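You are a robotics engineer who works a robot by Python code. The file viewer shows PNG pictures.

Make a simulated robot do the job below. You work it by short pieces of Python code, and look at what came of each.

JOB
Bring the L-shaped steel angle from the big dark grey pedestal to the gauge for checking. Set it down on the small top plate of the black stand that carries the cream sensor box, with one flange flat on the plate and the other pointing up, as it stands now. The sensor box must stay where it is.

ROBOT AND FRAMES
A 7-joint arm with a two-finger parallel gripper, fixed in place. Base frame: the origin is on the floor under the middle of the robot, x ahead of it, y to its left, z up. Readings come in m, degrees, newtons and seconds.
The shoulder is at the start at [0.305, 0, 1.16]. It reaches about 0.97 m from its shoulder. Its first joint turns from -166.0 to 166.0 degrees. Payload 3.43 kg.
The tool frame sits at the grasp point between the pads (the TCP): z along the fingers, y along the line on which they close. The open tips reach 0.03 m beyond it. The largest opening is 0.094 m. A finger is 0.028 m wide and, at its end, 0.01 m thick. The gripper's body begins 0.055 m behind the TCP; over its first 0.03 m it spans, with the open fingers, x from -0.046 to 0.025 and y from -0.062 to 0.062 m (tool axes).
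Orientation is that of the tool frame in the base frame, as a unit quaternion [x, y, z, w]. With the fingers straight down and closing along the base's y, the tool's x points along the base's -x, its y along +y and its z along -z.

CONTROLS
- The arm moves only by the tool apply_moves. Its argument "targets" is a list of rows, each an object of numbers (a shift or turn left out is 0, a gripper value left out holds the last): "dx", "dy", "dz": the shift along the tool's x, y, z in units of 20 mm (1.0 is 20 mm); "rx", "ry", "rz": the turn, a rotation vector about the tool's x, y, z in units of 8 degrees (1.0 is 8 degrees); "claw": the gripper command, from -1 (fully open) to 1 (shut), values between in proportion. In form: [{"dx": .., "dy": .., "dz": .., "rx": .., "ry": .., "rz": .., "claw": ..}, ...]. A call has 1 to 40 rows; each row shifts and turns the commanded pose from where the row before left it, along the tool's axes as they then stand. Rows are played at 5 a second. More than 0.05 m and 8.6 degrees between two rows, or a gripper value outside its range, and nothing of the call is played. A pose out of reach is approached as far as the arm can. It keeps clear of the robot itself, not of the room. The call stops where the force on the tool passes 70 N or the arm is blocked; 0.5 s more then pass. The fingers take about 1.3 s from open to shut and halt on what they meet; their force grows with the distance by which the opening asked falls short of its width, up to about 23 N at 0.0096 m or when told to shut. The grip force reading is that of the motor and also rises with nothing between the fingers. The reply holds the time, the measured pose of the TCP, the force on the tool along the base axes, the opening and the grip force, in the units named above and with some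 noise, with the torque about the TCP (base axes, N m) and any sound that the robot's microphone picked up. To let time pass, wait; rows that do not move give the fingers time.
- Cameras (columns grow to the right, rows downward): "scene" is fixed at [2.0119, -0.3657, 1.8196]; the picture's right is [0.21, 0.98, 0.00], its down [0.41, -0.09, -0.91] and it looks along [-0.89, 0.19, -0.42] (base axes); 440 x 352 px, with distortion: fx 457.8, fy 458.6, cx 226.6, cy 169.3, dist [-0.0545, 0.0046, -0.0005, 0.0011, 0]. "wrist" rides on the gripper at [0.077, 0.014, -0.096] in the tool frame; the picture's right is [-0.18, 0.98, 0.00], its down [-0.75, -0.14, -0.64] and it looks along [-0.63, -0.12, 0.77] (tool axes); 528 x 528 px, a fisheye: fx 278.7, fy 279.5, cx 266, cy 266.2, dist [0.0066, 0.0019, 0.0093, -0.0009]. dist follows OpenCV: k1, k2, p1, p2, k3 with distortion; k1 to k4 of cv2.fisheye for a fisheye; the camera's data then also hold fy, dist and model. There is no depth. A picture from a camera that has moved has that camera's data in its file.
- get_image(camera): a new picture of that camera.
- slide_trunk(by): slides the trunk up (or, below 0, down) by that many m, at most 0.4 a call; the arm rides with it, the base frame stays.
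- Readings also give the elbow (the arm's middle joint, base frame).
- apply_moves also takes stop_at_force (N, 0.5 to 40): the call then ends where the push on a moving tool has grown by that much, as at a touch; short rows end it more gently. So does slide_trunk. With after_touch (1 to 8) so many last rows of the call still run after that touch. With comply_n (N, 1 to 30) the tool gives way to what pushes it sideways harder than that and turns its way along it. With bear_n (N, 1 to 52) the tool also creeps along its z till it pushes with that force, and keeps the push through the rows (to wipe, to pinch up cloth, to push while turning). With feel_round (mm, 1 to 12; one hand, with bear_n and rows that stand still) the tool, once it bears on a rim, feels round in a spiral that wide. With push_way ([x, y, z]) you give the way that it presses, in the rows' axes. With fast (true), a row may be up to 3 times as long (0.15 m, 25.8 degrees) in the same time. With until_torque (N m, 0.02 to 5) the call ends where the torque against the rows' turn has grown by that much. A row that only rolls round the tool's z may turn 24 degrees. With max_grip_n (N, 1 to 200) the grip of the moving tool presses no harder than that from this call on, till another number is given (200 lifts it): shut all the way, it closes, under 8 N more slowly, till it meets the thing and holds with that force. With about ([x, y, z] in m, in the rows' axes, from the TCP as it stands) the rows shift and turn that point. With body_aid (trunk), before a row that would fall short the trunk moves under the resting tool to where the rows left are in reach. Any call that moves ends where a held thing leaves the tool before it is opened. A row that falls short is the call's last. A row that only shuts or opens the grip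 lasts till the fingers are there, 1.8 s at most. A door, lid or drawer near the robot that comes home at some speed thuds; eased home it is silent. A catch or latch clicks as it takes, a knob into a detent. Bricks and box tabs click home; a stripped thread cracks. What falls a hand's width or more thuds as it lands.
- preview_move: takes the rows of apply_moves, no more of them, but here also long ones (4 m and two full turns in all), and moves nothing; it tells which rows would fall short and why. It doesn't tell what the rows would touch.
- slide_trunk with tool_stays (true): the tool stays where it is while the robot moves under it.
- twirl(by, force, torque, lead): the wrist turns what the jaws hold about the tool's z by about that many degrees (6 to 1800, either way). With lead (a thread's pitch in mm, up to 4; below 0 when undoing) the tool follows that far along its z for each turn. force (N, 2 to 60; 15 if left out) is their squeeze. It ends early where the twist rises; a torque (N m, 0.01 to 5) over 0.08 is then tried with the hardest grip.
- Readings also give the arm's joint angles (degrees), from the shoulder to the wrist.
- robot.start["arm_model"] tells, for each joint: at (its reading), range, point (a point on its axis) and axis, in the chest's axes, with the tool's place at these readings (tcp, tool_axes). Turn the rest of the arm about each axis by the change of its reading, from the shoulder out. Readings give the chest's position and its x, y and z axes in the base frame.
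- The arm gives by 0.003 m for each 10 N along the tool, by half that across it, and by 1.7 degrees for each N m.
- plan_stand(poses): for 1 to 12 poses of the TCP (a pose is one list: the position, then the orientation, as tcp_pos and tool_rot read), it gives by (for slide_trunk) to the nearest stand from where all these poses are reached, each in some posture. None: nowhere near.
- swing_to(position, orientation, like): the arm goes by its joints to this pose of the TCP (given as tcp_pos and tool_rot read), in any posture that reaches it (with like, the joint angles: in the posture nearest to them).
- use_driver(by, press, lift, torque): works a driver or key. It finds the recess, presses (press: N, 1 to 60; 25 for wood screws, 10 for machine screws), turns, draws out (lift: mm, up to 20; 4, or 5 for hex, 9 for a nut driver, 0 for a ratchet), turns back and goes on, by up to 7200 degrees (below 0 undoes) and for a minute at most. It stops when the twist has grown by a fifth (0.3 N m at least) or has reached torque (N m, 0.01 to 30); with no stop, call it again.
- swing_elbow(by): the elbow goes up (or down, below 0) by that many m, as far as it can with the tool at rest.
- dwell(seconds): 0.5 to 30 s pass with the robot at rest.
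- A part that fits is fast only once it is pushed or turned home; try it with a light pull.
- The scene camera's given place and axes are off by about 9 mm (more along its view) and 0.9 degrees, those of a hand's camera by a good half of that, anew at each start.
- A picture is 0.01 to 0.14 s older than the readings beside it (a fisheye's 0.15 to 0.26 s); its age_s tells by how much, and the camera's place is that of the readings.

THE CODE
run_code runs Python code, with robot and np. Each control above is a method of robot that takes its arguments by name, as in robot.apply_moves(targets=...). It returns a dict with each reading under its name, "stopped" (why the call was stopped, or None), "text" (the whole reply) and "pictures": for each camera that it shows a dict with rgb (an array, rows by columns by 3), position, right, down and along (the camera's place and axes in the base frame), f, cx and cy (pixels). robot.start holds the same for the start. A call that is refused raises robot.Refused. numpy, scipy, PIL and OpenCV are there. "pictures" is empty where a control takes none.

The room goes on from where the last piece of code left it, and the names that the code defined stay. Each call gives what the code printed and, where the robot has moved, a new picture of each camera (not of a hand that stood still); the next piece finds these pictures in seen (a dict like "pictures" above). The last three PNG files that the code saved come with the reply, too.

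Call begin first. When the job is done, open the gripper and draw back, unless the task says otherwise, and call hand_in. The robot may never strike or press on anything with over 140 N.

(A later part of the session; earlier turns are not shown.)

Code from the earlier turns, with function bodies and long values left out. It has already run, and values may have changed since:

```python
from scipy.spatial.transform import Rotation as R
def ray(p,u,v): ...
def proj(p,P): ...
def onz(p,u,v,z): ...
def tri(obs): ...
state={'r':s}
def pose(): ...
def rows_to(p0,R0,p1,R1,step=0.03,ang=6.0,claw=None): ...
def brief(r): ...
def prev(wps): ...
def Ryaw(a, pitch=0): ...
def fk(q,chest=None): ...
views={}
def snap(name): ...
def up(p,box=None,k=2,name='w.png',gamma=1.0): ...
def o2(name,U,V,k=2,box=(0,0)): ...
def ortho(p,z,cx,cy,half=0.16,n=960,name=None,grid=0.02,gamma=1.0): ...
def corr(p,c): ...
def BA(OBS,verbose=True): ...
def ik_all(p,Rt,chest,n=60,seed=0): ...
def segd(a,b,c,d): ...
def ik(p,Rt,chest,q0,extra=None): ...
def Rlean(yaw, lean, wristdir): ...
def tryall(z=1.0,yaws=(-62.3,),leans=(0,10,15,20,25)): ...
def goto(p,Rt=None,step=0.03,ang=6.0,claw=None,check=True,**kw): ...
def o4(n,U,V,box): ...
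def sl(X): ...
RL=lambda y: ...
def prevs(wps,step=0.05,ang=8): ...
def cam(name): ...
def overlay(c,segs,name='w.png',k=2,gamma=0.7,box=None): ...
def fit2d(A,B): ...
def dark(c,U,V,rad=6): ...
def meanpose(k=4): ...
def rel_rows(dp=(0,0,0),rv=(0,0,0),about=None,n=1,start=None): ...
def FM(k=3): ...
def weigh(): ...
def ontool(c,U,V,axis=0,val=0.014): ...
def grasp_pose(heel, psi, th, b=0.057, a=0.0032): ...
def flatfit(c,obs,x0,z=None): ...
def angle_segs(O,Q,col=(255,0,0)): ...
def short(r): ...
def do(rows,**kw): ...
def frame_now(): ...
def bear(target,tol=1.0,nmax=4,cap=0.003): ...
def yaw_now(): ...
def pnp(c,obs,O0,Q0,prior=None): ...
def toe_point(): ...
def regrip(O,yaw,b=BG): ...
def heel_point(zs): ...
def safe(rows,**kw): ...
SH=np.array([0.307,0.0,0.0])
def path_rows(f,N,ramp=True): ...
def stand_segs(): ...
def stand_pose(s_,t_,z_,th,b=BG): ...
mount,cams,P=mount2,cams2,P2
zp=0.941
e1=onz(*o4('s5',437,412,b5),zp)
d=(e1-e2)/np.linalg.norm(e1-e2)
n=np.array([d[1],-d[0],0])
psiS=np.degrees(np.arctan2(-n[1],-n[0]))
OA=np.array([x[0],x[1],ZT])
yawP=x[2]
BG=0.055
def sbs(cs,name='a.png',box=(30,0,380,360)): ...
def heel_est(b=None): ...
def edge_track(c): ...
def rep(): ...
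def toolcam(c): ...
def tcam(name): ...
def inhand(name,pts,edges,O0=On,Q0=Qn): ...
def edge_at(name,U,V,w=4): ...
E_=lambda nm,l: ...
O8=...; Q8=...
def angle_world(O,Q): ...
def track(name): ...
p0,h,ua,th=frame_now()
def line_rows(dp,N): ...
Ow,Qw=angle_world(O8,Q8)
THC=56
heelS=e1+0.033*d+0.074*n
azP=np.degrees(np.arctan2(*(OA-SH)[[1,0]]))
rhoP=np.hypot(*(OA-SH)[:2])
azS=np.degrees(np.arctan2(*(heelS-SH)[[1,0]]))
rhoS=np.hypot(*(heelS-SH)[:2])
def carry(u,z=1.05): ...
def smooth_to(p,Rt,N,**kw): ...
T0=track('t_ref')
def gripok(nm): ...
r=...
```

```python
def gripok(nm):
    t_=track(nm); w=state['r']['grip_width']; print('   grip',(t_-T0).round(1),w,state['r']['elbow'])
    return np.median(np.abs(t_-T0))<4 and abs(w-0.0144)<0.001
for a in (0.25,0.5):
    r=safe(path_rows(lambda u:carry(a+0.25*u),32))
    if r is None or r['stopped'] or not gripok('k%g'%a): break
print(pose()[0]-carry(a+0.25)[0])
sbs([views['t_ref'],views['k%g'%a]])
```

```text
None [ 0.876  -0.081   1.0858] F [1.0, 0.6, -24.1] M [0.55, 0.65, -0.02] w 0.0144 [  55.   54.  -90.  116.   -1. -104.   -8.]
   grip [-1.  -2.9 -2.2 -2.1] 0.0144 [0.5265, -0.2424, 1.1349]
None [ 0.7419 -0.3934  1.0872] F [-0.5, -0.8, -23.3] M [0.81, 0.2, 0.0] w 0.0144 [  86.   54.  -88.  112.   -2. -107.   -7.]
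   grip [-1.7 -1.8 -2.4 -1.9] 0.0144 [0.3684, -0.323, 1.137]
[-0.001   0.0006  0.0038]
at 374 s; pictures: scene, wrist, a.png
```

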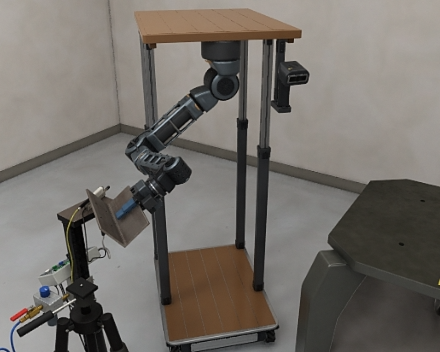

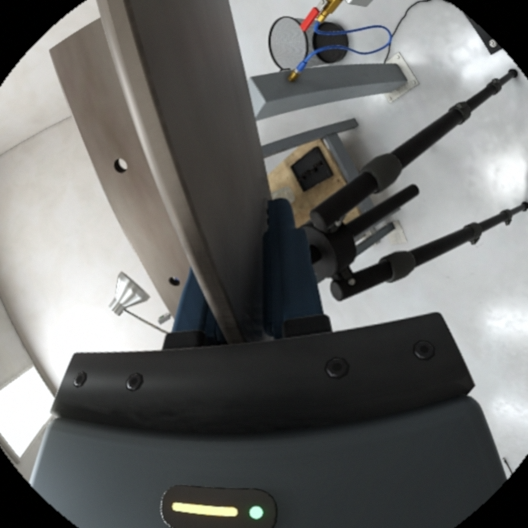

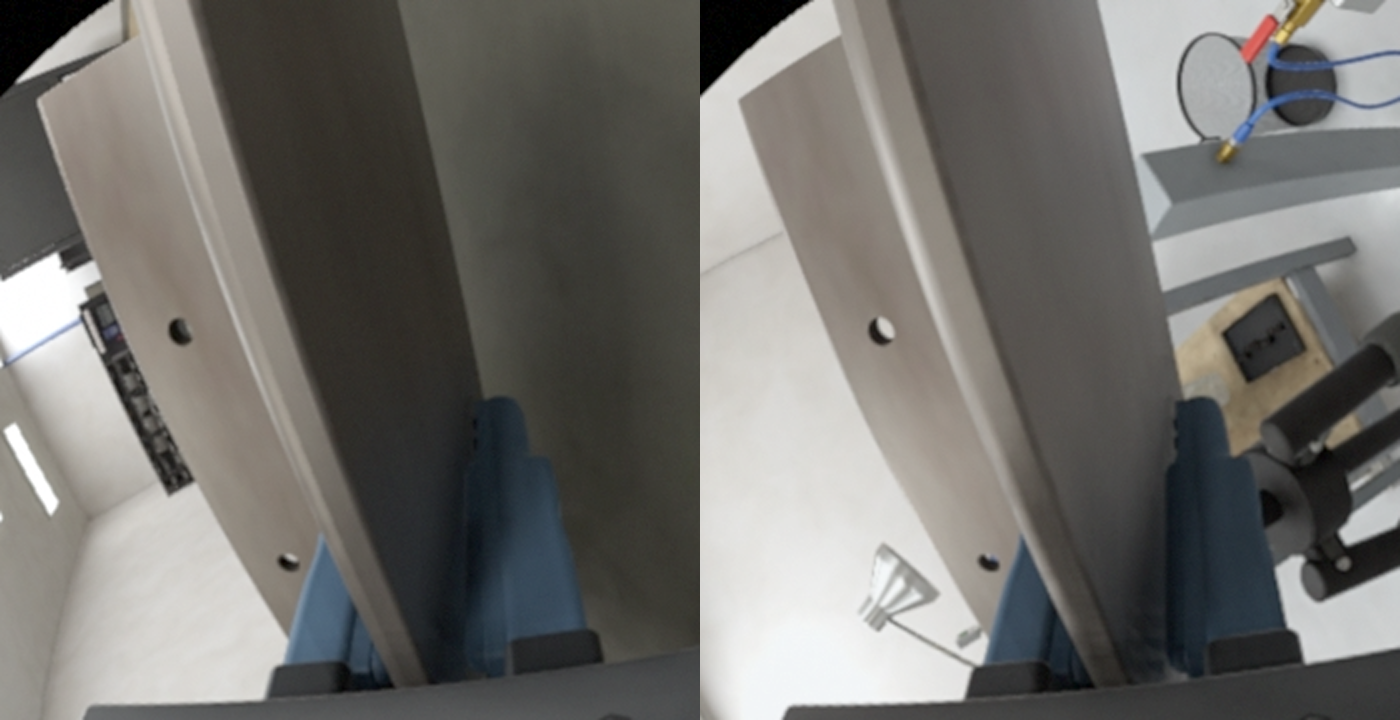

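```python
r=safe(path_rows(lambda u:carry(0.75+0.25*u),32)); gripok('k9')
meanpose(2); Ow,Qw=angle_world(O8,Q8); print('heel s,t,z',sl(Ow))
c=corr(views['k9'],mount); overlay(c,stand_segs()+angle_segs(Ow,Qw,(0,128,255)),gamma=0.85)
```

```text
None [ 0.4539 -0.5999  1.0905] F [0.1, -0.6, -24.0] M [0.75, -0.34, -0.01] w 0.0144 [ 115.   55.  -83.  105.   -2. -107.   -6.]
   grip [-1.6 -1.9 -2.5  3.9] 0.0144 [0.2012, -0.3154, 1.1401]
   heel [ 0.4354 -0.6359  1.0533] tilt 51.8 slope -0.4 yaw -26.8
heel s,t,z [0.0341 0.0711 0.1123]
at 383 s; pictures: scene, wrist, w.png
```

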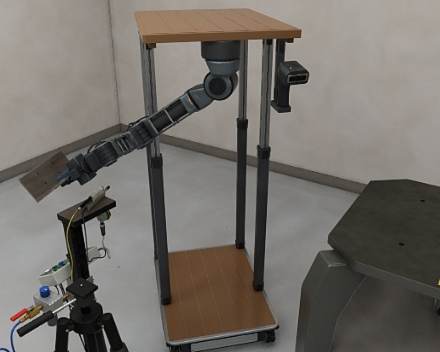

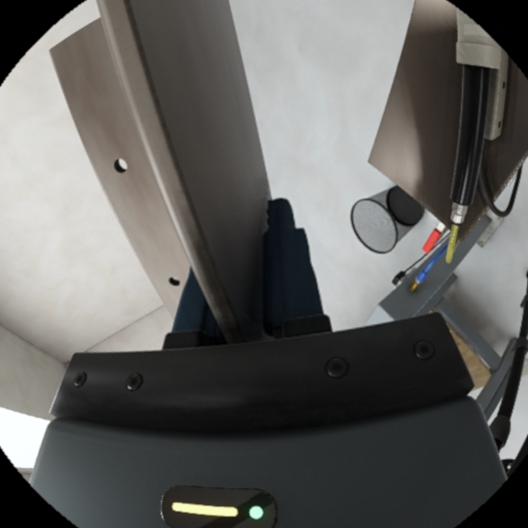

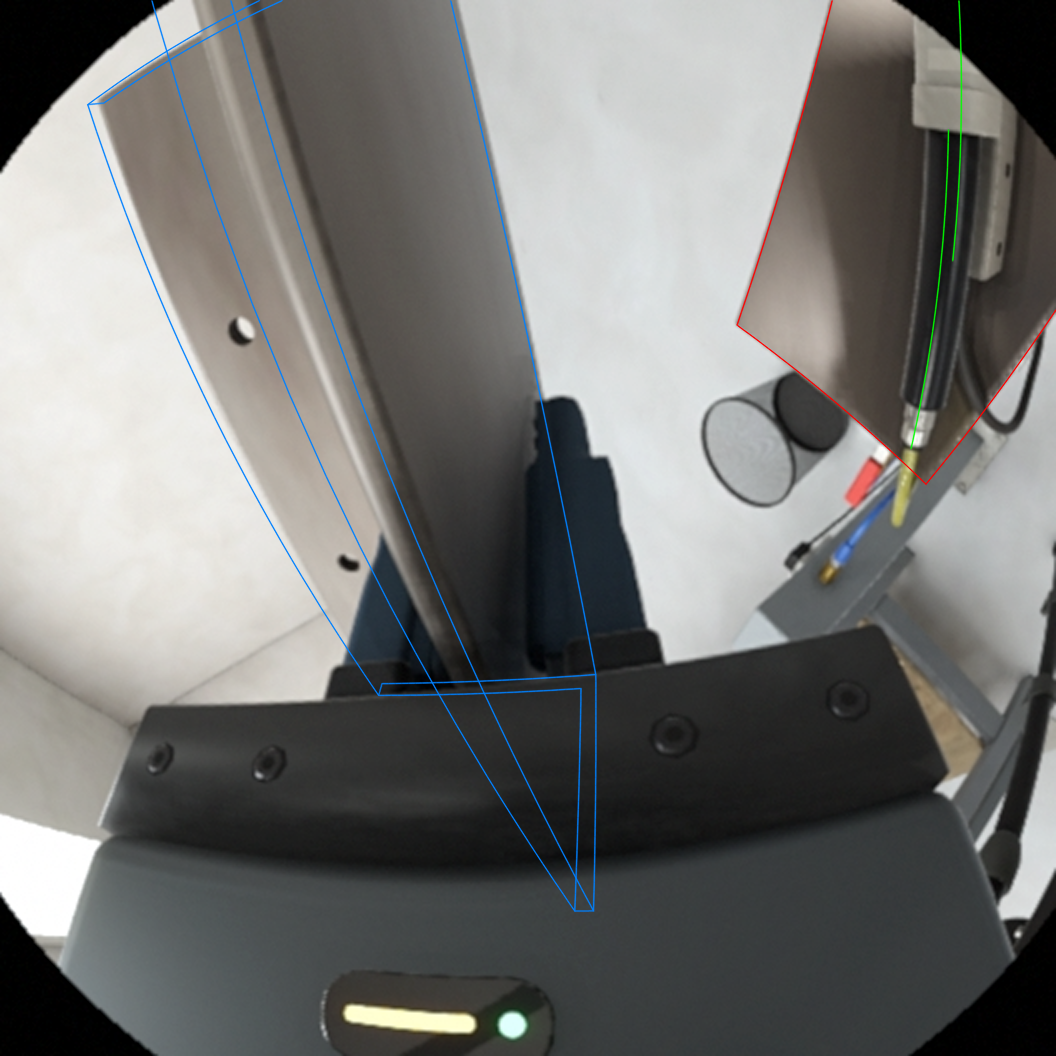

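```python
def heel_goal(s_,t_,z_,th,O):
    Rt=grasp_pose((0,0,0),psiS,th)[1]
    return e1+s_*d+t_*n+np.array([0,0,z_])-Rt.apply(O),Rt
def clearance():
    p0,R0=pose(); cyl=e1+0.03*d-0.0067*n+np.array([0,0,0.0345]); q=R0.inv().apply(cyl-p0)
    w=state['r']['grip_width']/2
    print('   cylinder in tool',q,'gap to finger %.4f'%(q[1]-0.007-w-(0.0132 if q[2]<0.005 else 0.0098)))
r=smooth_to(*heel_goal(0.032,0.073,0.045,52,O8),18)
meanpose(2); Ow,Qw=angle_world(O8,Q8); print('heel s,t,z',sl(Ow)); clearance()
r=smooth_to(*heel_goal(0.032,0.072,0.013,46,O8),16)
meanpose(2); Ow,Qw=angle_world(O8,Q8); print('heel s,t,z',sl(Ow)); clearance(); gripok('d1')
c=corr(views['d1'],mount); overlay(c,stand_segs()+angle_segs(Ow,Qw,(0,128,255))[:1],gamma=0.85)
```

```text
None [ 0.4506 -0.6034  1.0253] F [-0.1, -0.7, -24.6] M [0.76, -0.37, -0.02] w 0.0144 [ 116.   50.  -85.   99.   -2. -100.   -4.]
   heel [ 0.4334 -0.6367  0.9852] tilt 47.5 slope 0.1 yaw -27.2
heel s,t,z [0.0327 0.0727 0.0442]
   cylinder in tool [ 0.0026  0.0651 -0.0025] gap to finger 0.0377
None [ 0.4482 -0.6071  0.9981] F [-0.7, -0.2, -23.9] M [0.76, -0.35, 0.0] w 0.0144 [116.  49. -83.  96.   3. -98.  -5.]
   heel [ 0.4331 -0.6359  0.9537] tilt 41.2 slope -0.0 yaw -27.3
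heel s,t,z [0.0321 0.0722 0.0127]
   cylinder in tool [ 0.0022  0.0481 -0.0175] gap to finger 0.0207
   grip [-0.7 -0.5 -0.8 -1.9] 0.0144 [0.2034, -0.2956, 1.1114]
at 393 s; pictures: scene, wrist, w.png
```

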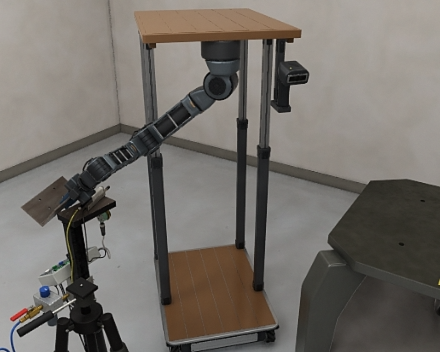

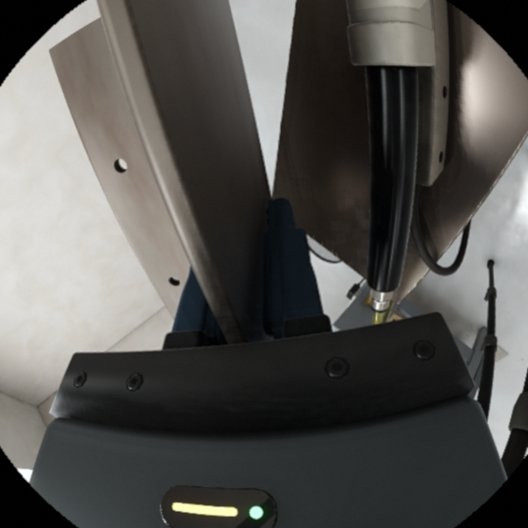

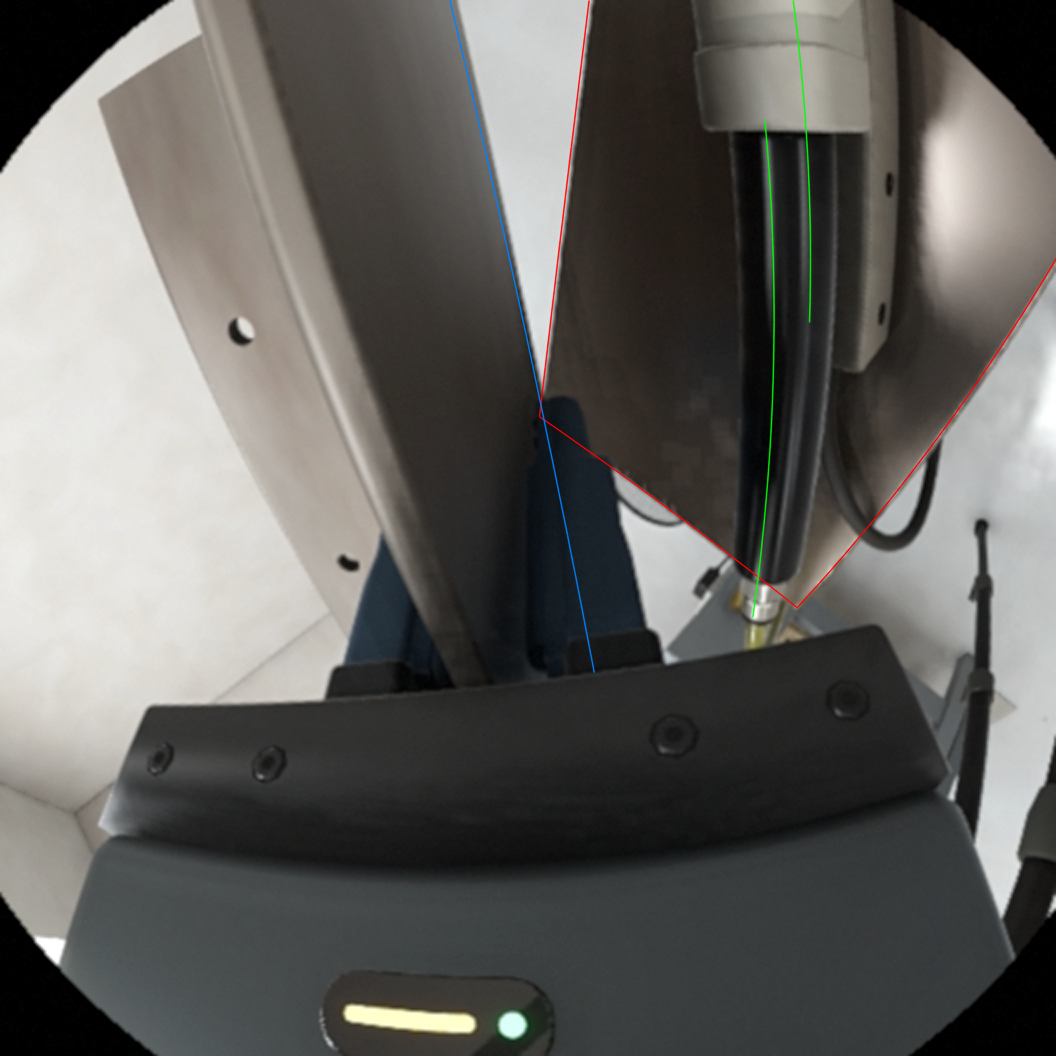

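```python
r=smooth_to(*heel_goal(0.032,0.068,0.005,43,O8),10)
meanpose(1); Ow,Qw=angle_world(O8,Q8); print('heel s,t,z',sl(Ow)); clearance()
for i in range(5):
    r=do(rel_rows(dp=(0,0,-0.002),n=2)); F,M=rep()
    Ow,Qw=angle_world(O8,Q8); print('heel s,t,z',sl(Ow))
    if -F[2]<17: break
clearance()
c=cam('d2'); overlay(c,stand_segs(),gamma=0.8)
```

```text
None [ 0.4495 -0.6036  0.9906] F [0.4, -0.7, -24.3] M [0.72, -0.3, 0.0] w 0.0144 [116.  49. -82.  96.   5. -98.  -6.]
   heel [ 0.4354 -0.6309  0.945 ] tilt 38.5 slope -0.1 yaw -27.3
heel s,t,z [0.0318 0.0666 0.004 ]
   cylinder in tool [ 0.0019  0.0414 -0.0181] gap to finger 0.0140
None [ 0.449  -0.6055  0.9901] F [-0.9, 0.1, -24.6] M [0.76, -0.37, 0.01] w 0.0144 [116.  49. -82.  96.   5. -97.  -6.]
   Fz -24.6 Fout 0.1 Flong -0.0  Mtoe-down 0.83  w 0.0144 grip 23.2 tilt 43.2 [ 0.4491 -0.6054  0.9903]
   heel [ 0.4349 -0.6327  0.9447] tilt 38.5 slope -0.1 yaw -27.3
heel s,t,z [0.0322 0.0685 0.0037]
None [ 0.4493 -0.6032  0.9874] F [0.1, 0.0, -23.8] M [0.78, -0.33, 0.0] w 0.0144 [116.  48. -82.  96.   5. -97.  -6.]
   Fz -24.3 Fout -0.0 Flong -0.1  Mtoe-down 0.80  w 0.0144 grip 23.0 tilt 43.2 [ 0.4492 -0.6033  0.9876]
   heel [ 0.4349 -0.6305  0.942 ] tilt 38.5 slope -0.2 yaw -27.3
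heel s,t,z [0.0312 0.0666 0.001 ]
None [ 0.4498 -0.6043  0.9865] F [1.2, 0.3, -21.4] M [0.7, -0.21, 0.05] w 0.0144 [116.  48. -82.  96.   5. -97.  -6.]
   Fz -20.5 Fout -0.4 Flong 0.8  Mtoe-down 0.71  w 0.0144 grip 22.6 tilt 43.4 [ 0.4498 -0.604   0.9864]
   heel [ 0.4355 -0.6314  0.941 ] tilt 38.7 slope -0.1 yaw -27.2
heel s,t,z [ 0.0321  0.0671 -0.    ]
None [ 0.4499 -0.604   0.9864] F [0.9, 1.5, -16.4] M [0.7, -0.21, -0.06] w 0.0143 [116.  48. -82.  95.   5. -97.  -6.]
   Fz -17.2 Fout 2.4 Flong -0.4  Mtoe-down 0.73  w 0.0134 grip 22.5 tilt 43.5 [ 0.4509 -0.603   0.9868]
   heel [ 0.4366 -0.6305  0.9414] tilt 38.8 slope 0.1 yaw -27.4
heel s,t,z [0.0327 0.0658 0.0004]
None [ 0.4502 -0.6046  0.984 ] F [0.4, 2.8, -17.0] M [0.56, -0.44, 0.05] w 0.0112 [116.  48. -83.  95.   5. -97.  -6.]
   Fz -17.2 Fout 2.1 Flong -0.1  Mtoe-down 0.72  w 0.0110 grip 23.2 tilt 43.4 [ 0.4503 -0.6046  0.9835]
   heel [ 0.4362 -0.6321  0.938 ] tilt 38.7 slope 0.1 yaw -27.1
heel s,t,z [ 0.033   0.0674 -0.003 ]
   cylinder in tool [ 0.0029  0.0369 -0.0238] gap to finger 0.0112
at 404 s; pictures: scene, wrist, w.png
```

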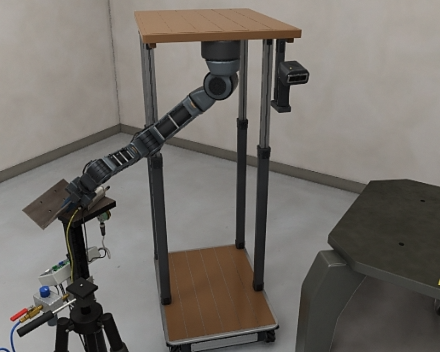

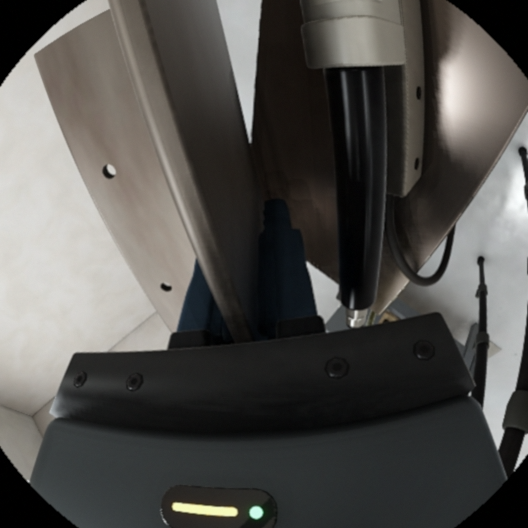

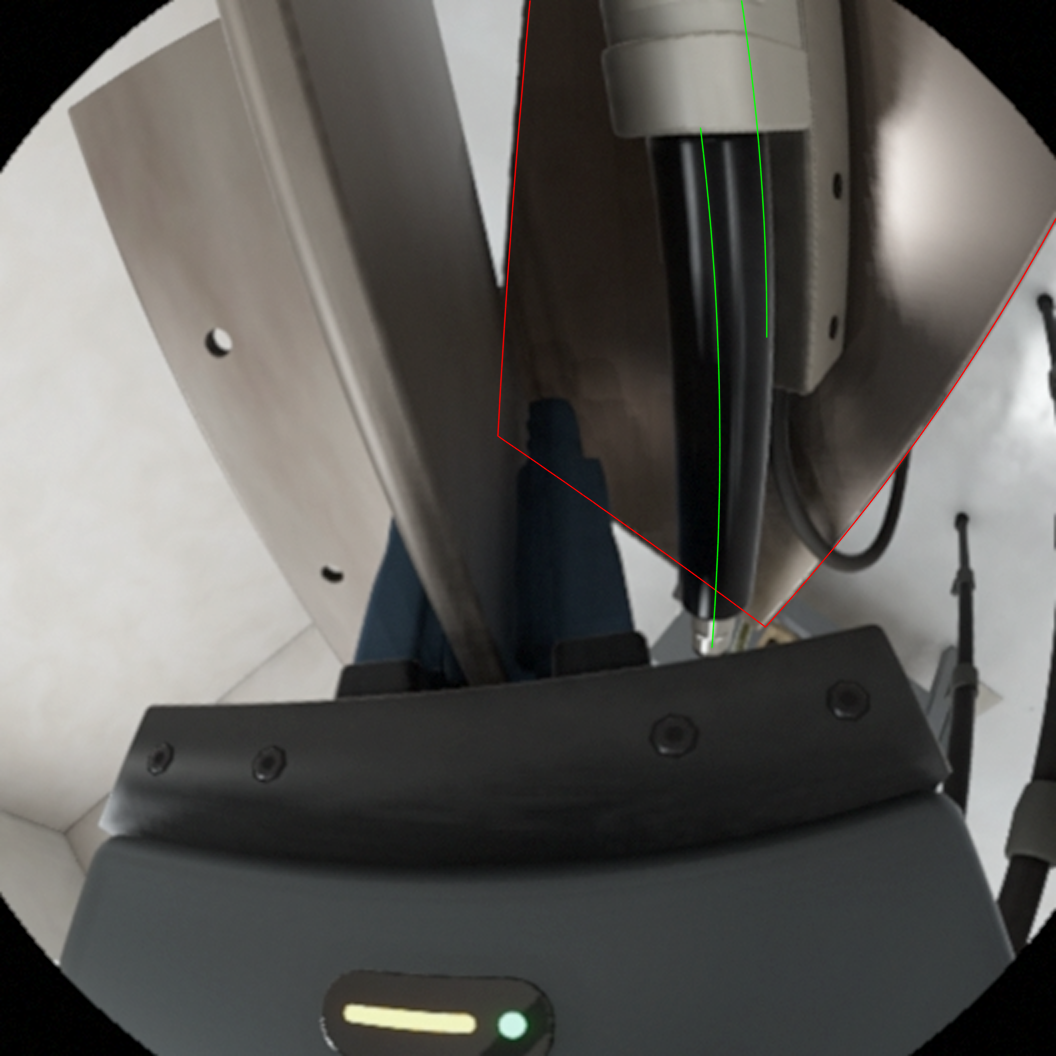

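```python
Od,Qd=inhand('d2',{'h3':(218,342),'h1':(332,574),'toeF':(68,109)},{'topout':E_('d2',[(295,20),(352,240),(417,420),(496,660)]),'heel':E_('d2',[(438,20),(460,120),(490,250)])})
def trim(lo=10,hi=15.5,nmax=3):
    for i in range(nmax):
        F,M=FM(1); f=-F[2]
        if lo<=f<=hi: break
        do(rel_rows(dp=(0,0,-0.0012 if f>hi else 0.0012),n=1))
def roll_step(th1,t1,s1,N=8):
    meanpose(1); p0,h,ua,th=frame_now(); q,b=heel_point(zp); st=sl(q)
    dp=(t1-st[1])*n+(s1-st[0])*d
    r=safe(rel_rows(dp=dp,rv=ua*(th-th1),about=q,n=N))
    if r is None: return False
    trim(); F,M=rep(); q,b=heel_point(zp); print('   heel s,t',sl(q)[:2],'b %.4f'%b,'yaw %.1f'%yaw_now()); clearance()
    return not r['stopped'] and r['grip_width']<0.0155
trim()
ok=roll_step(36,0.060,0.032) and roll_step(28,0.049,0.031)
c=cam('d3'); overlay(c,stand_segs(),gamma=0.8)
```

```text
d2 heel in tool [-0.0011  0.0023  0.0555] rot [-0.4   0.52  0.52] res [-1.   0.9 -1.2 -0.4  1.  -0.2  1.9  0.6 -3.9  1.2 -0.6 -0.2  0.1]
None [ 0.45   -0.6041  0.9835] F [0.5, 2.7, -12.5] M [0.69, -0.04, -0.11] w 0.0111 [116.  48. -83.  95.   4. -97.  -6.]
None [ 0.4504 -0.5995  0.9872] F [-0.5, -4.4, -14.0] M [0.52, -0.04, -0.05] w 0.0111 [115.  49. -79.  95.  12. -99.  -8.]
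   Fz -14.1 Fout -1.5 Flong 0.6  Mtoe-down 0.54  w 0.0111 grip 23.1 tilt 35.9 [ 0.4512 -0.5981  0.9889]
   heel s,t [0.0305 0.061 ] b 0.0568 yaw -27.8
   cylinder in tool [ 0.0009  0.0378 -0.0108] gap to finger 0.0120
None [ 0.4539 -0.5942  0.9913] F [1.4, -2.1, -16.8] M [0.82, 0.07, -0.05] w 0.0111 [ 114.   49.  -74.   94.   20. -100.  -10.]
None [ 0.454  -0.594   0.9914] F [-1.4, 0.4, -14.2] M [0.4, -0.39, 0.02] w 0.0111 [ 114.   48.  -74.   94.   20. -100.  -10.]
   Fz -13.4 Fout 0.3 Flong -1.9  Mtoe-down 0.61  w 0.0111 grip 23.1 tilt 27.8 [ 0.4541 -0.5939  0.9915]
   heel s,t [0.0312 0.0482] b 0.0554 yaw -27.9
   cylinder in tool [ 0.0016  0.0357 -0.0007] gap to finger 0.0099
at 415 s; pictures: scene, wrist, w.png
```

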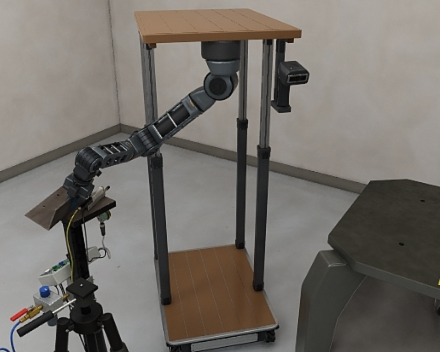

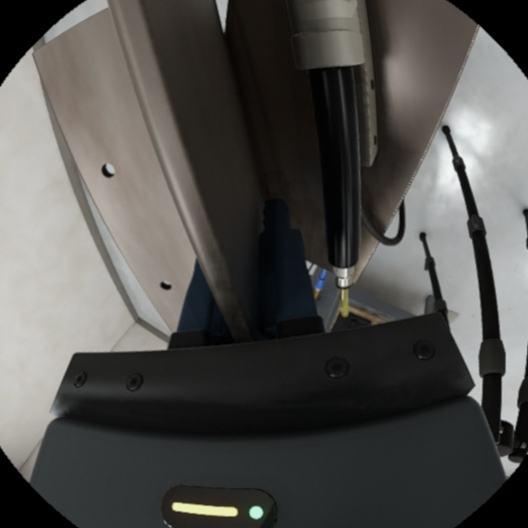

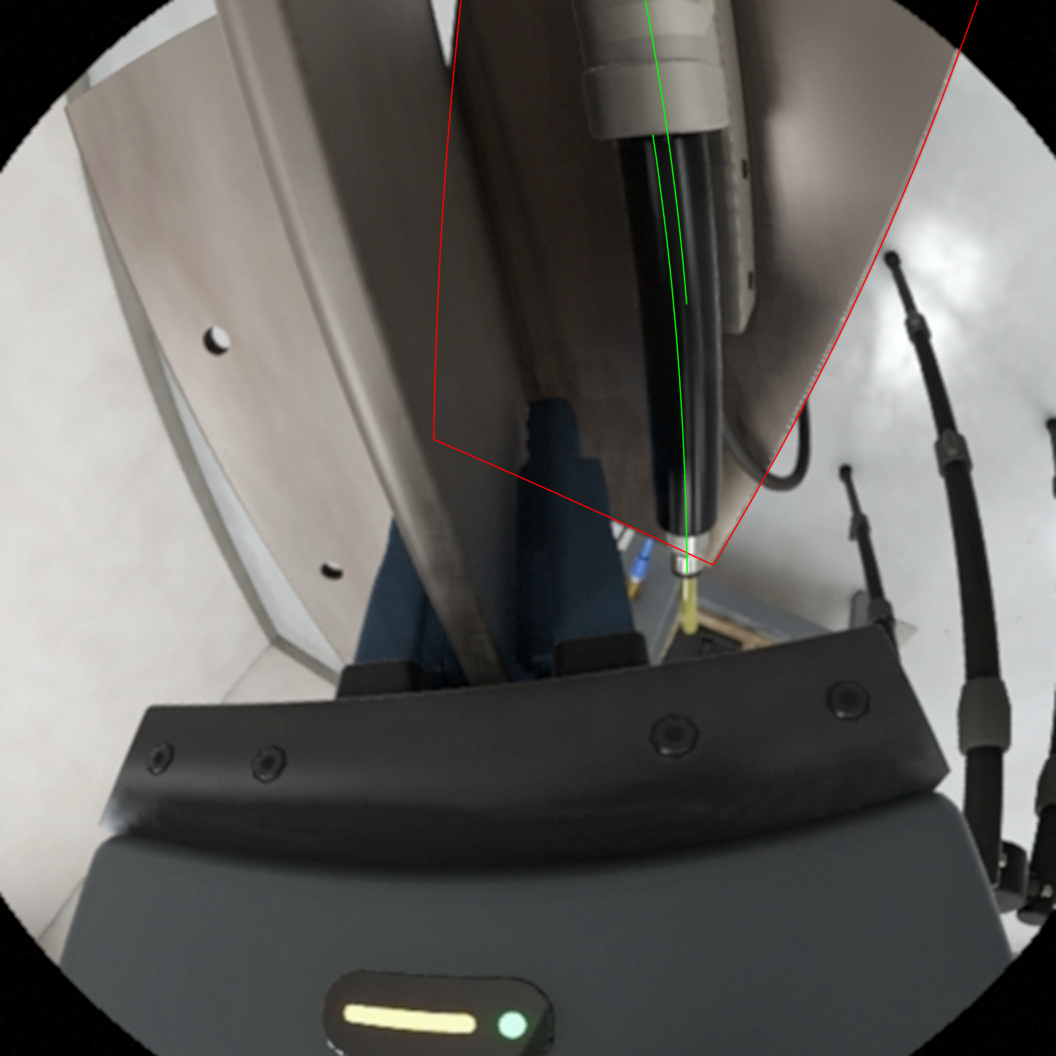

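```python
ok=roll_step(20,0.0395,0.030) and roll_step(12,0.0315,0.029) and roll_step(5,0.025,0.028)
c=cam('d4'); overlay(c,stand_segs(),gamma=0.8)
```

```text
None [ 0.4542 -0.5943  0.9937] F [-0.4, -2.1, -12.9] M [0.6, 0.01, 0.02] w 0.0111 [ 113.   49.  -70.   92.   27. -102.  -13.]
   Fz -12.2 Fout -2.2 Flong -1.6  Mtoe-down 0.49  w 0.0111 grip 23.0 tilt 20.0 [ 0.4542 -0.594   0.9939]
   heel s,t [0.0314 0.0411] b 0.0551 yaw -27.9
   cylinder in tool [0.0018 0.0363 0.0063] gap to finger 0.0140
None [ 0.4545 -0.5897  0.9967] F [-0.2, -2.1, -8.9] M [0.33, -0.38, 0.1] w 0.0111 [ 112.   49.  -66.   89.   34. -104.  -15.]
None [ 0.4545 -0.5897  0.9968] F [-1.5, -2.1, -12.4] M [0.26, -0.57, -0.04] w 0.0111 [ 112.   49.  -66.   89.   34. -104.  -15.]
   Fz -12.0 Fout -2.4 Flong -0.0  Mtoe-down 0.51  w 0.0111 grip 22.9 tilt 12.1 [ 0.4546 -0.5896  0.997 ]
   heel s,t [0.0297 0.0299] b 0.0566 yaw -28.0
   cylinder in tool [0.0002 0.0317 0.0152] gap to finger 0.0094
None [ 0.4515 -0.5924  0.9979] F [1.9, -2.6, -13.6] M [0.44, -0.39, -0.03] w 0.0111 [ 111.   50.  -63.   84.   41. -105.  -17.]
   Fz -12.8 Fout -1.0 Flong 2.3  Mtoe-down 0.59  w 0.0111 grip 22.6 tilt 4.8 [ 0.4514 -0.5925  0.9979]
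   heel s,t [0.0283 0.0267] b 0.0568 yaw -27.7
   cylinder in tool [-0.0016  0.0337  0.0197] gap to finger 0.0113
at 428 s; pictures: scene, wrist, w.png
```

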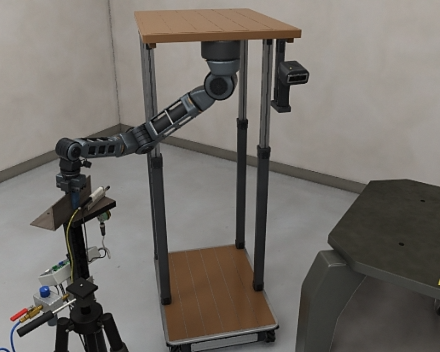

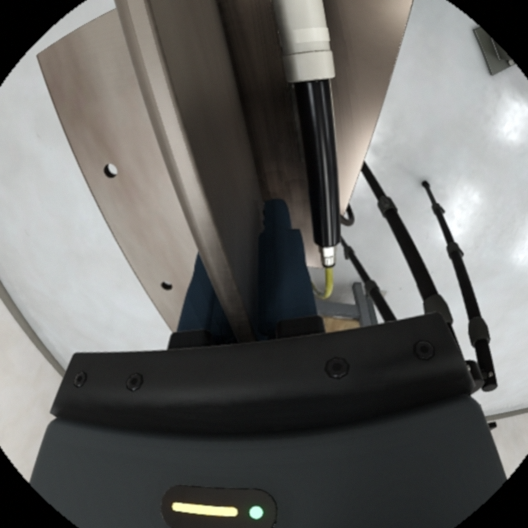

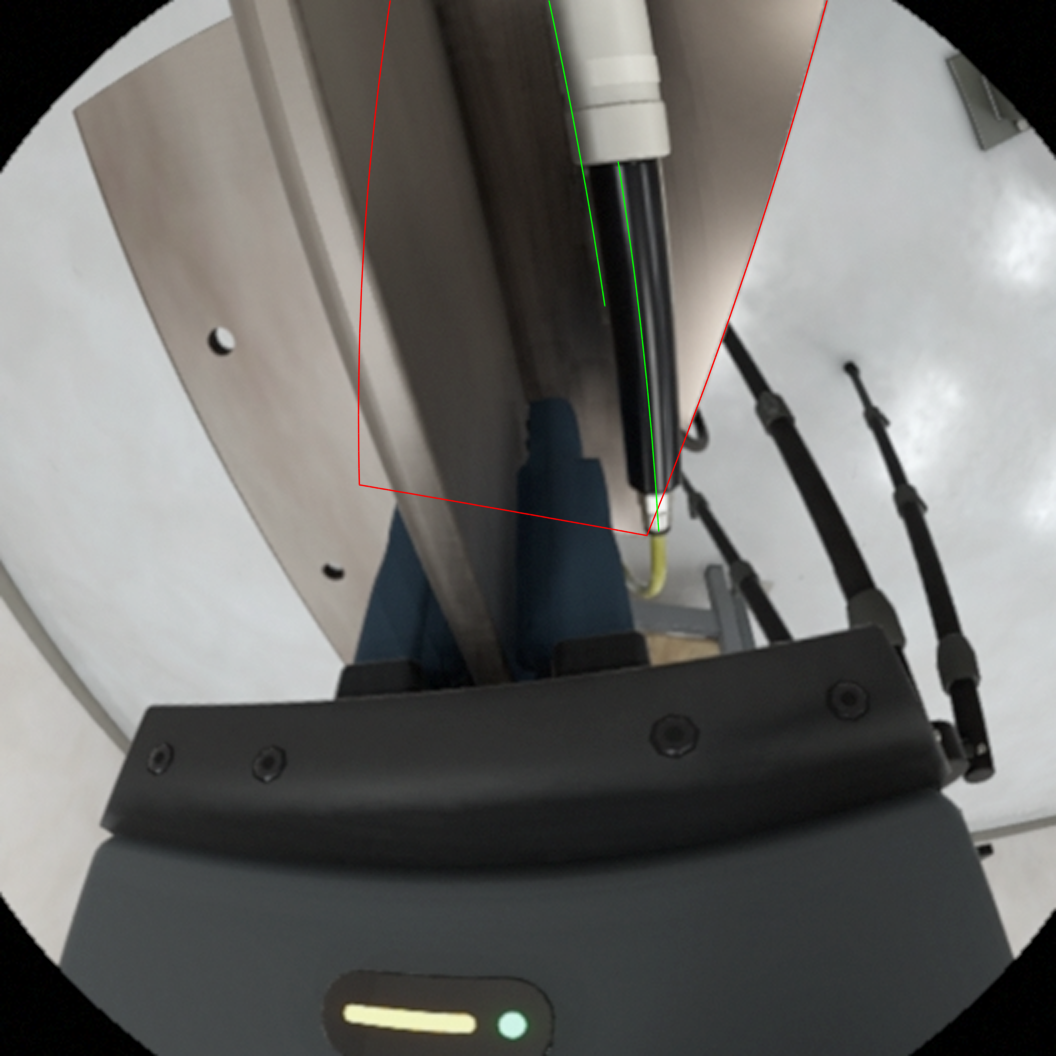

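```python
ok=roll_step(0,0.0205,0.027)
trim(-1.5,2.5,nmax=5); F,M=rep(); q,b=heel_point(zp); print(sl(q),b); clearance()
c=cam('d5'); overlay(c,stand_segs(),gamma=0.8)
```

```text
None [ 0.4497 -0.5892  0.9991] F [-0.5, -2.9, -12.5] M [0.51, -0.01, 0.02] w 0.0112 [ 110.   51.  -61.   82.   44. -106.  -18.]
   Fz -13.2 Fout -2.8 Flong 1.1  Mtoe-down 0.47  w 0.0111 grip 23.2 tilt 0.3 [ 0.4497 -0.5892  0.9991]
   heel s,t [0.0253 0.0202] b 0.0581 yaw -27.8
   cylinder in tool [-0.0045  0.0299  0.0234] gap to finger 0.0076
None [ 0.4496 -0.5893  0.9991] F [-0.5, -0.9, -10.0] M [0.51, -0.33, -0.04] w 0.0111 [ 110.   51.  -61.   82.   44. -106.  -18.]
None [ 0.4496 -0.5894  0.9991] F [-1.7, 1.6, -3.4] M [0.61, -0.3, -0.04] w 0.0111 [ 110.   51.  -60.   82.   45. -106.  -19.]
None [ 0.4496 -0.5893  0.9991] F [-2.6, -1.6, -1.6] M [0.46, -0.25, -0.01] w 0.0111 [ 110.   51.  -60.   82.   44. -106.  -18.]
   Fz -1.1 Fout -2.6 Flong -0.8  Mtoe-down 0.52  w 0.0111 grip 23.4 tilt 0.4 [ 0.4497 -0.5892  0.9991]
[0.0253 0.0202 0.    ] 0.05808098079241371
   cylinder in tool [-0.0046  0.0299  0.0234] gap to finger 0.0076
at 436 s; pictures: scene, wrist, w.png
```

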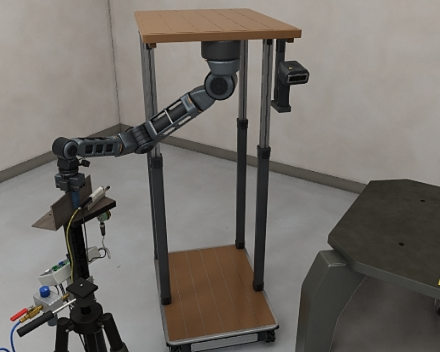

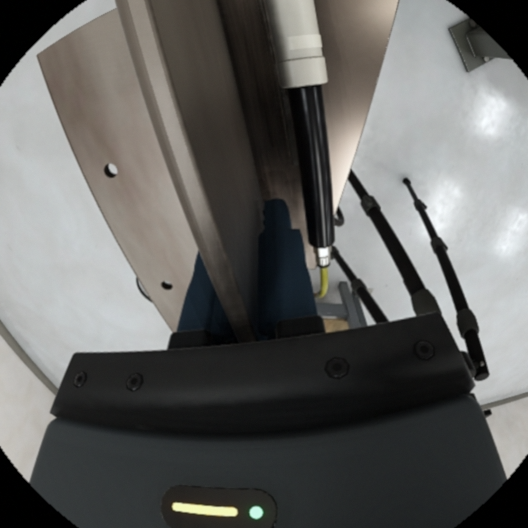

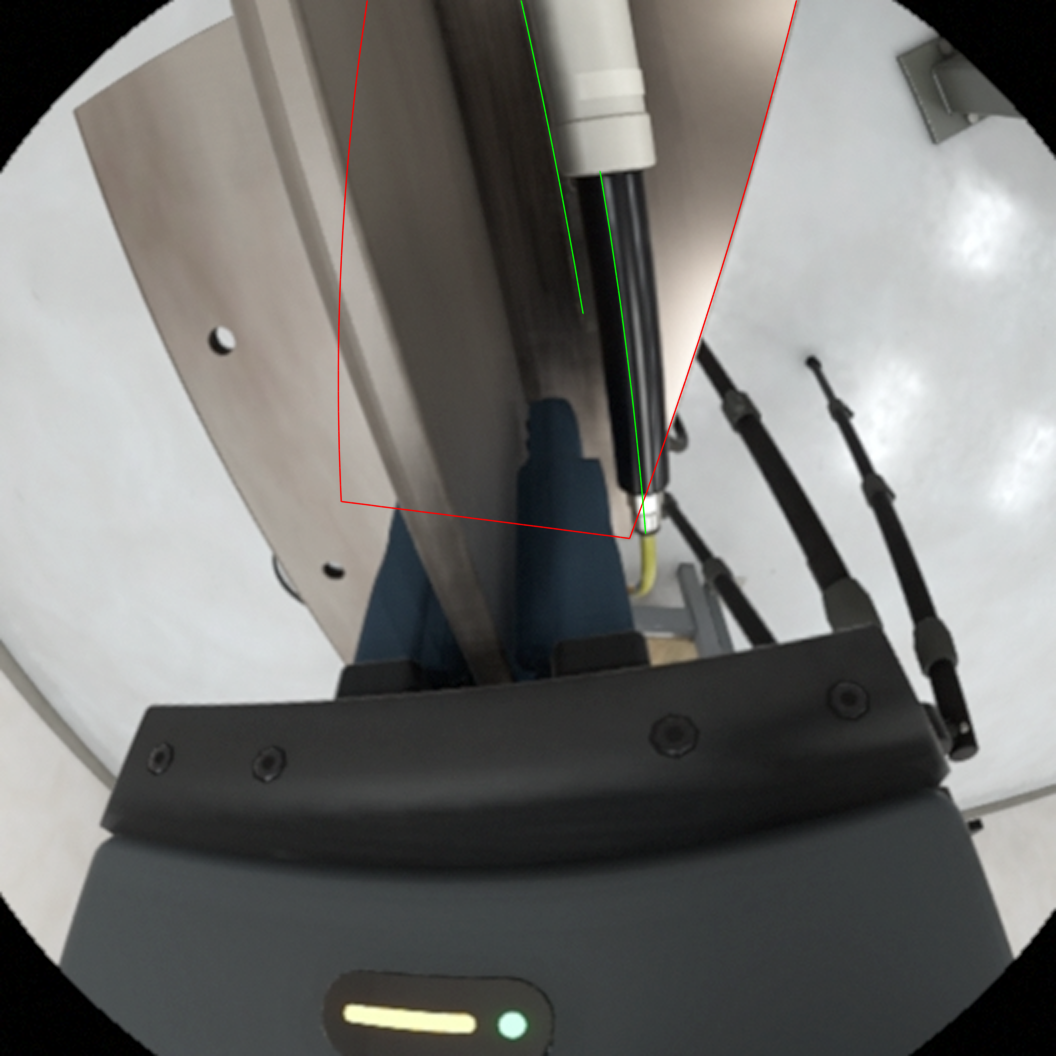

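```python
for i in range(5):
    p0,h,ua,th=frame_now(); q,b=heel_point(zp)
    r=do(rel_rows(rv=ua*0.5,about=q,n=1)); F,M=rep()
    Mh=(M+np.cross(pose()[0]-q,F))@ua; print('   moment about heel %.2f'%Mh)
    if Mh<0.12: break
q,b=heel_point(zp); print(sl(q),b); clearance()
```

```text
None [ 0.4496 -0.5895  0.9991] F [-0.4, 2.7, -0.2] M [-0.5, -0.06, 0.01] w 0.0111 [ 110.   51.  -60.   81.   45. -106.  -19.]
   Fz -0.7 Fout 0.9 Flong -1.3  Mtoe-down -0.08  w 0.0111 grip 22.6 tilt -0.1 [ 0.4497 -0.5895  0.9991]
   moment about heel -0.13
[0.0254 0.0201 0.    ] 0.05810309738366865
   cylinder in tool [-0.0043  0.03    0.0236] gap to finger 0.0077
at 438 s; pictures: scene, wrist
```

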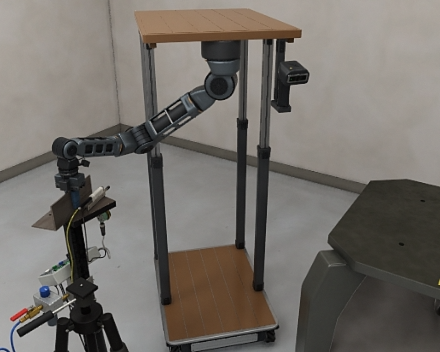

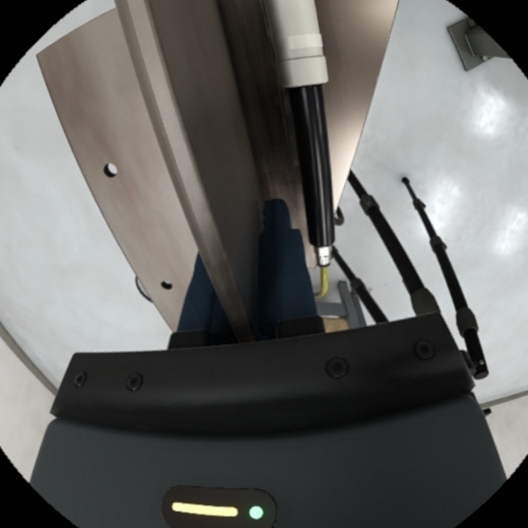

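```python
r=do([dict(claw=0.63)]); r=robot.dwell(seconds=2); state['r']=r; rep(); clearance()
c=cam('d6'); overlay(c,stand_segs(),gamma=0.8)
```

```text
None [ 0.4508 -0.5883  0.998 ] F [0.2, 0.1, -0.1] M [-0.01, 0.03, -0.02] w 0.018 [ 110.   51.  -60.   81.   45. -107.  -18.]
   Fz 0.0 Fout 0.1 Flong -0.1  Mtoe-down -0.00  w 0.0180 grip 0.1 tilt -0.7 [ 0.4512 -0.588   0.9981]
   cylinder in tool [-0.0037  0.0278  0.0229] gap to finger 0.0020
at 444 s; pictures: scene, wrist, w.png
```

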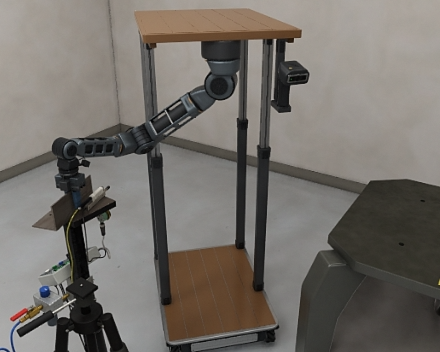

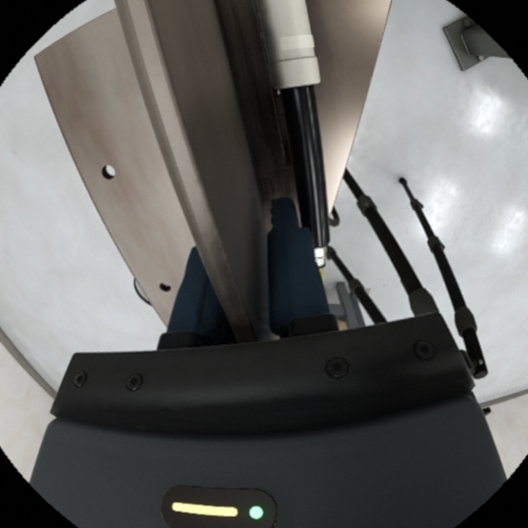

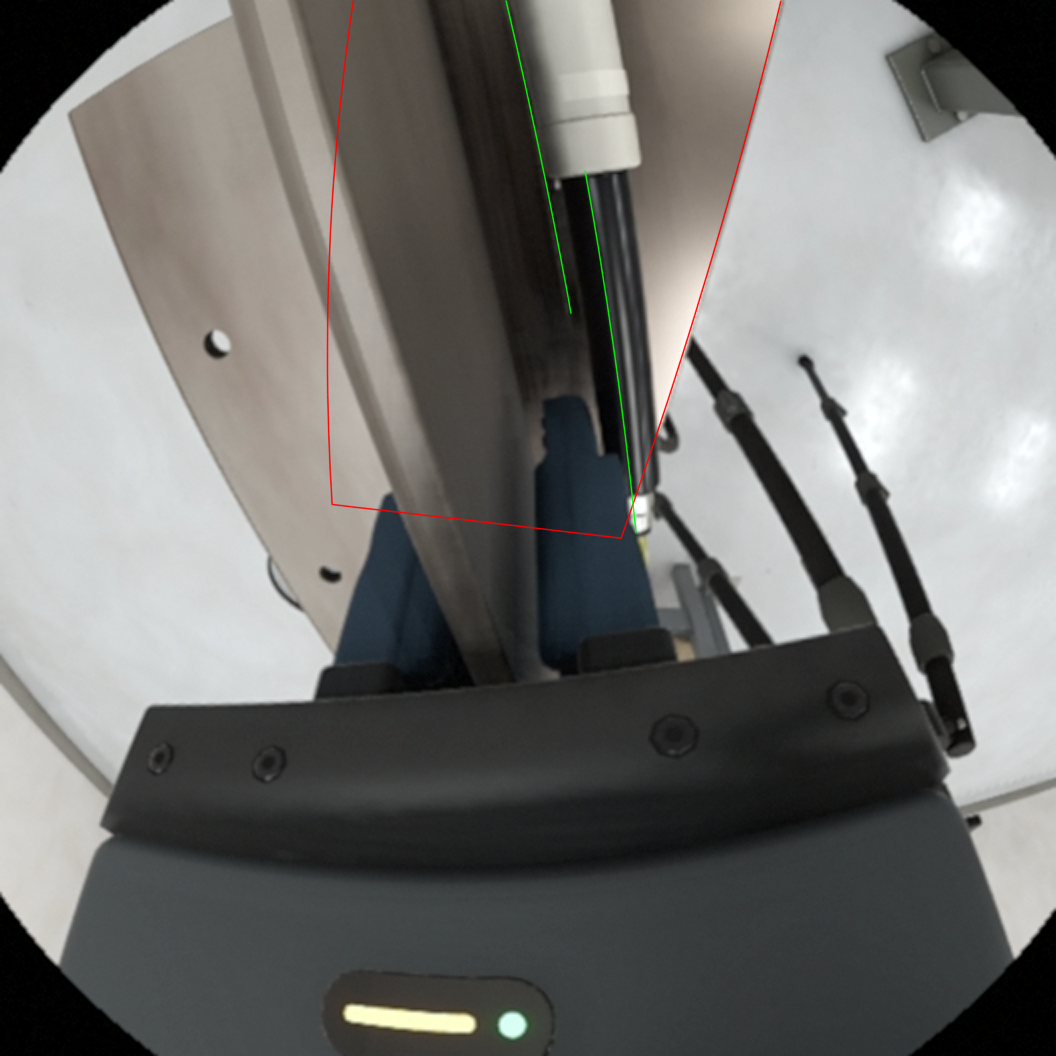

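```python
r=safe(rel_rows(dp=np.array([0,0,0.03])+0.0012*n,n=10),stop_at_force=3)
if r and not r['stopped']:
    r=do([dict(claw=0.3)])
    r=safe(rel_rows(dp=(0,0,0.075),n=12),stop_at_force=3)
    if r and not r['stopped']:
        r=safe(rel_rows(dp=(0,0,0.04),n=4)); r=do([dict(claw=-1.0)])
c=cam('e1'); overlay(c,stand_segs(),gamma=0.8)
```

```text
None [ 0.4494 -0.5912  1.0203] F [0.1, 1.2, -0.8] M [-0.01, 0.02, 0.02] w 0.0182 [ 111.   55.  -64.   82.   50. -106.  -16.]
None [ 0.4479 -0.5911  1.0203] F [-0.6, -0.1, 0.1] M [-0.02, 0.01, 0.0] w 0.0332 [ 111.   55.  -64.   82.   50. -106.  -16.]
None [ 0.4482 -0.5915  1.0944] F [-0.2, -1.0, 0.8] M [-0.04, -0.02, -0.01] w 0.0332 [ 115.   71.  -76.   85.   70. -101.   -6.]
None [ 0.4484 -0.5913  1.1348] F [-0.2, -0.2, 0.0] M [0.0, 0.0, -0.02] w 0.0332 [ 116.   77.  -78.   86.   76. -101.   -4.]
None [ 0.4496 -0.591   1.1339] F [-0.1, -0.2, 0.1] M [0.01, 0.0, 0.03] w 0.0937 [ 116.   76.  -78.   86.   76. -101.   -5.]
at 454 s; pictures: scene, wrist, w.png
```

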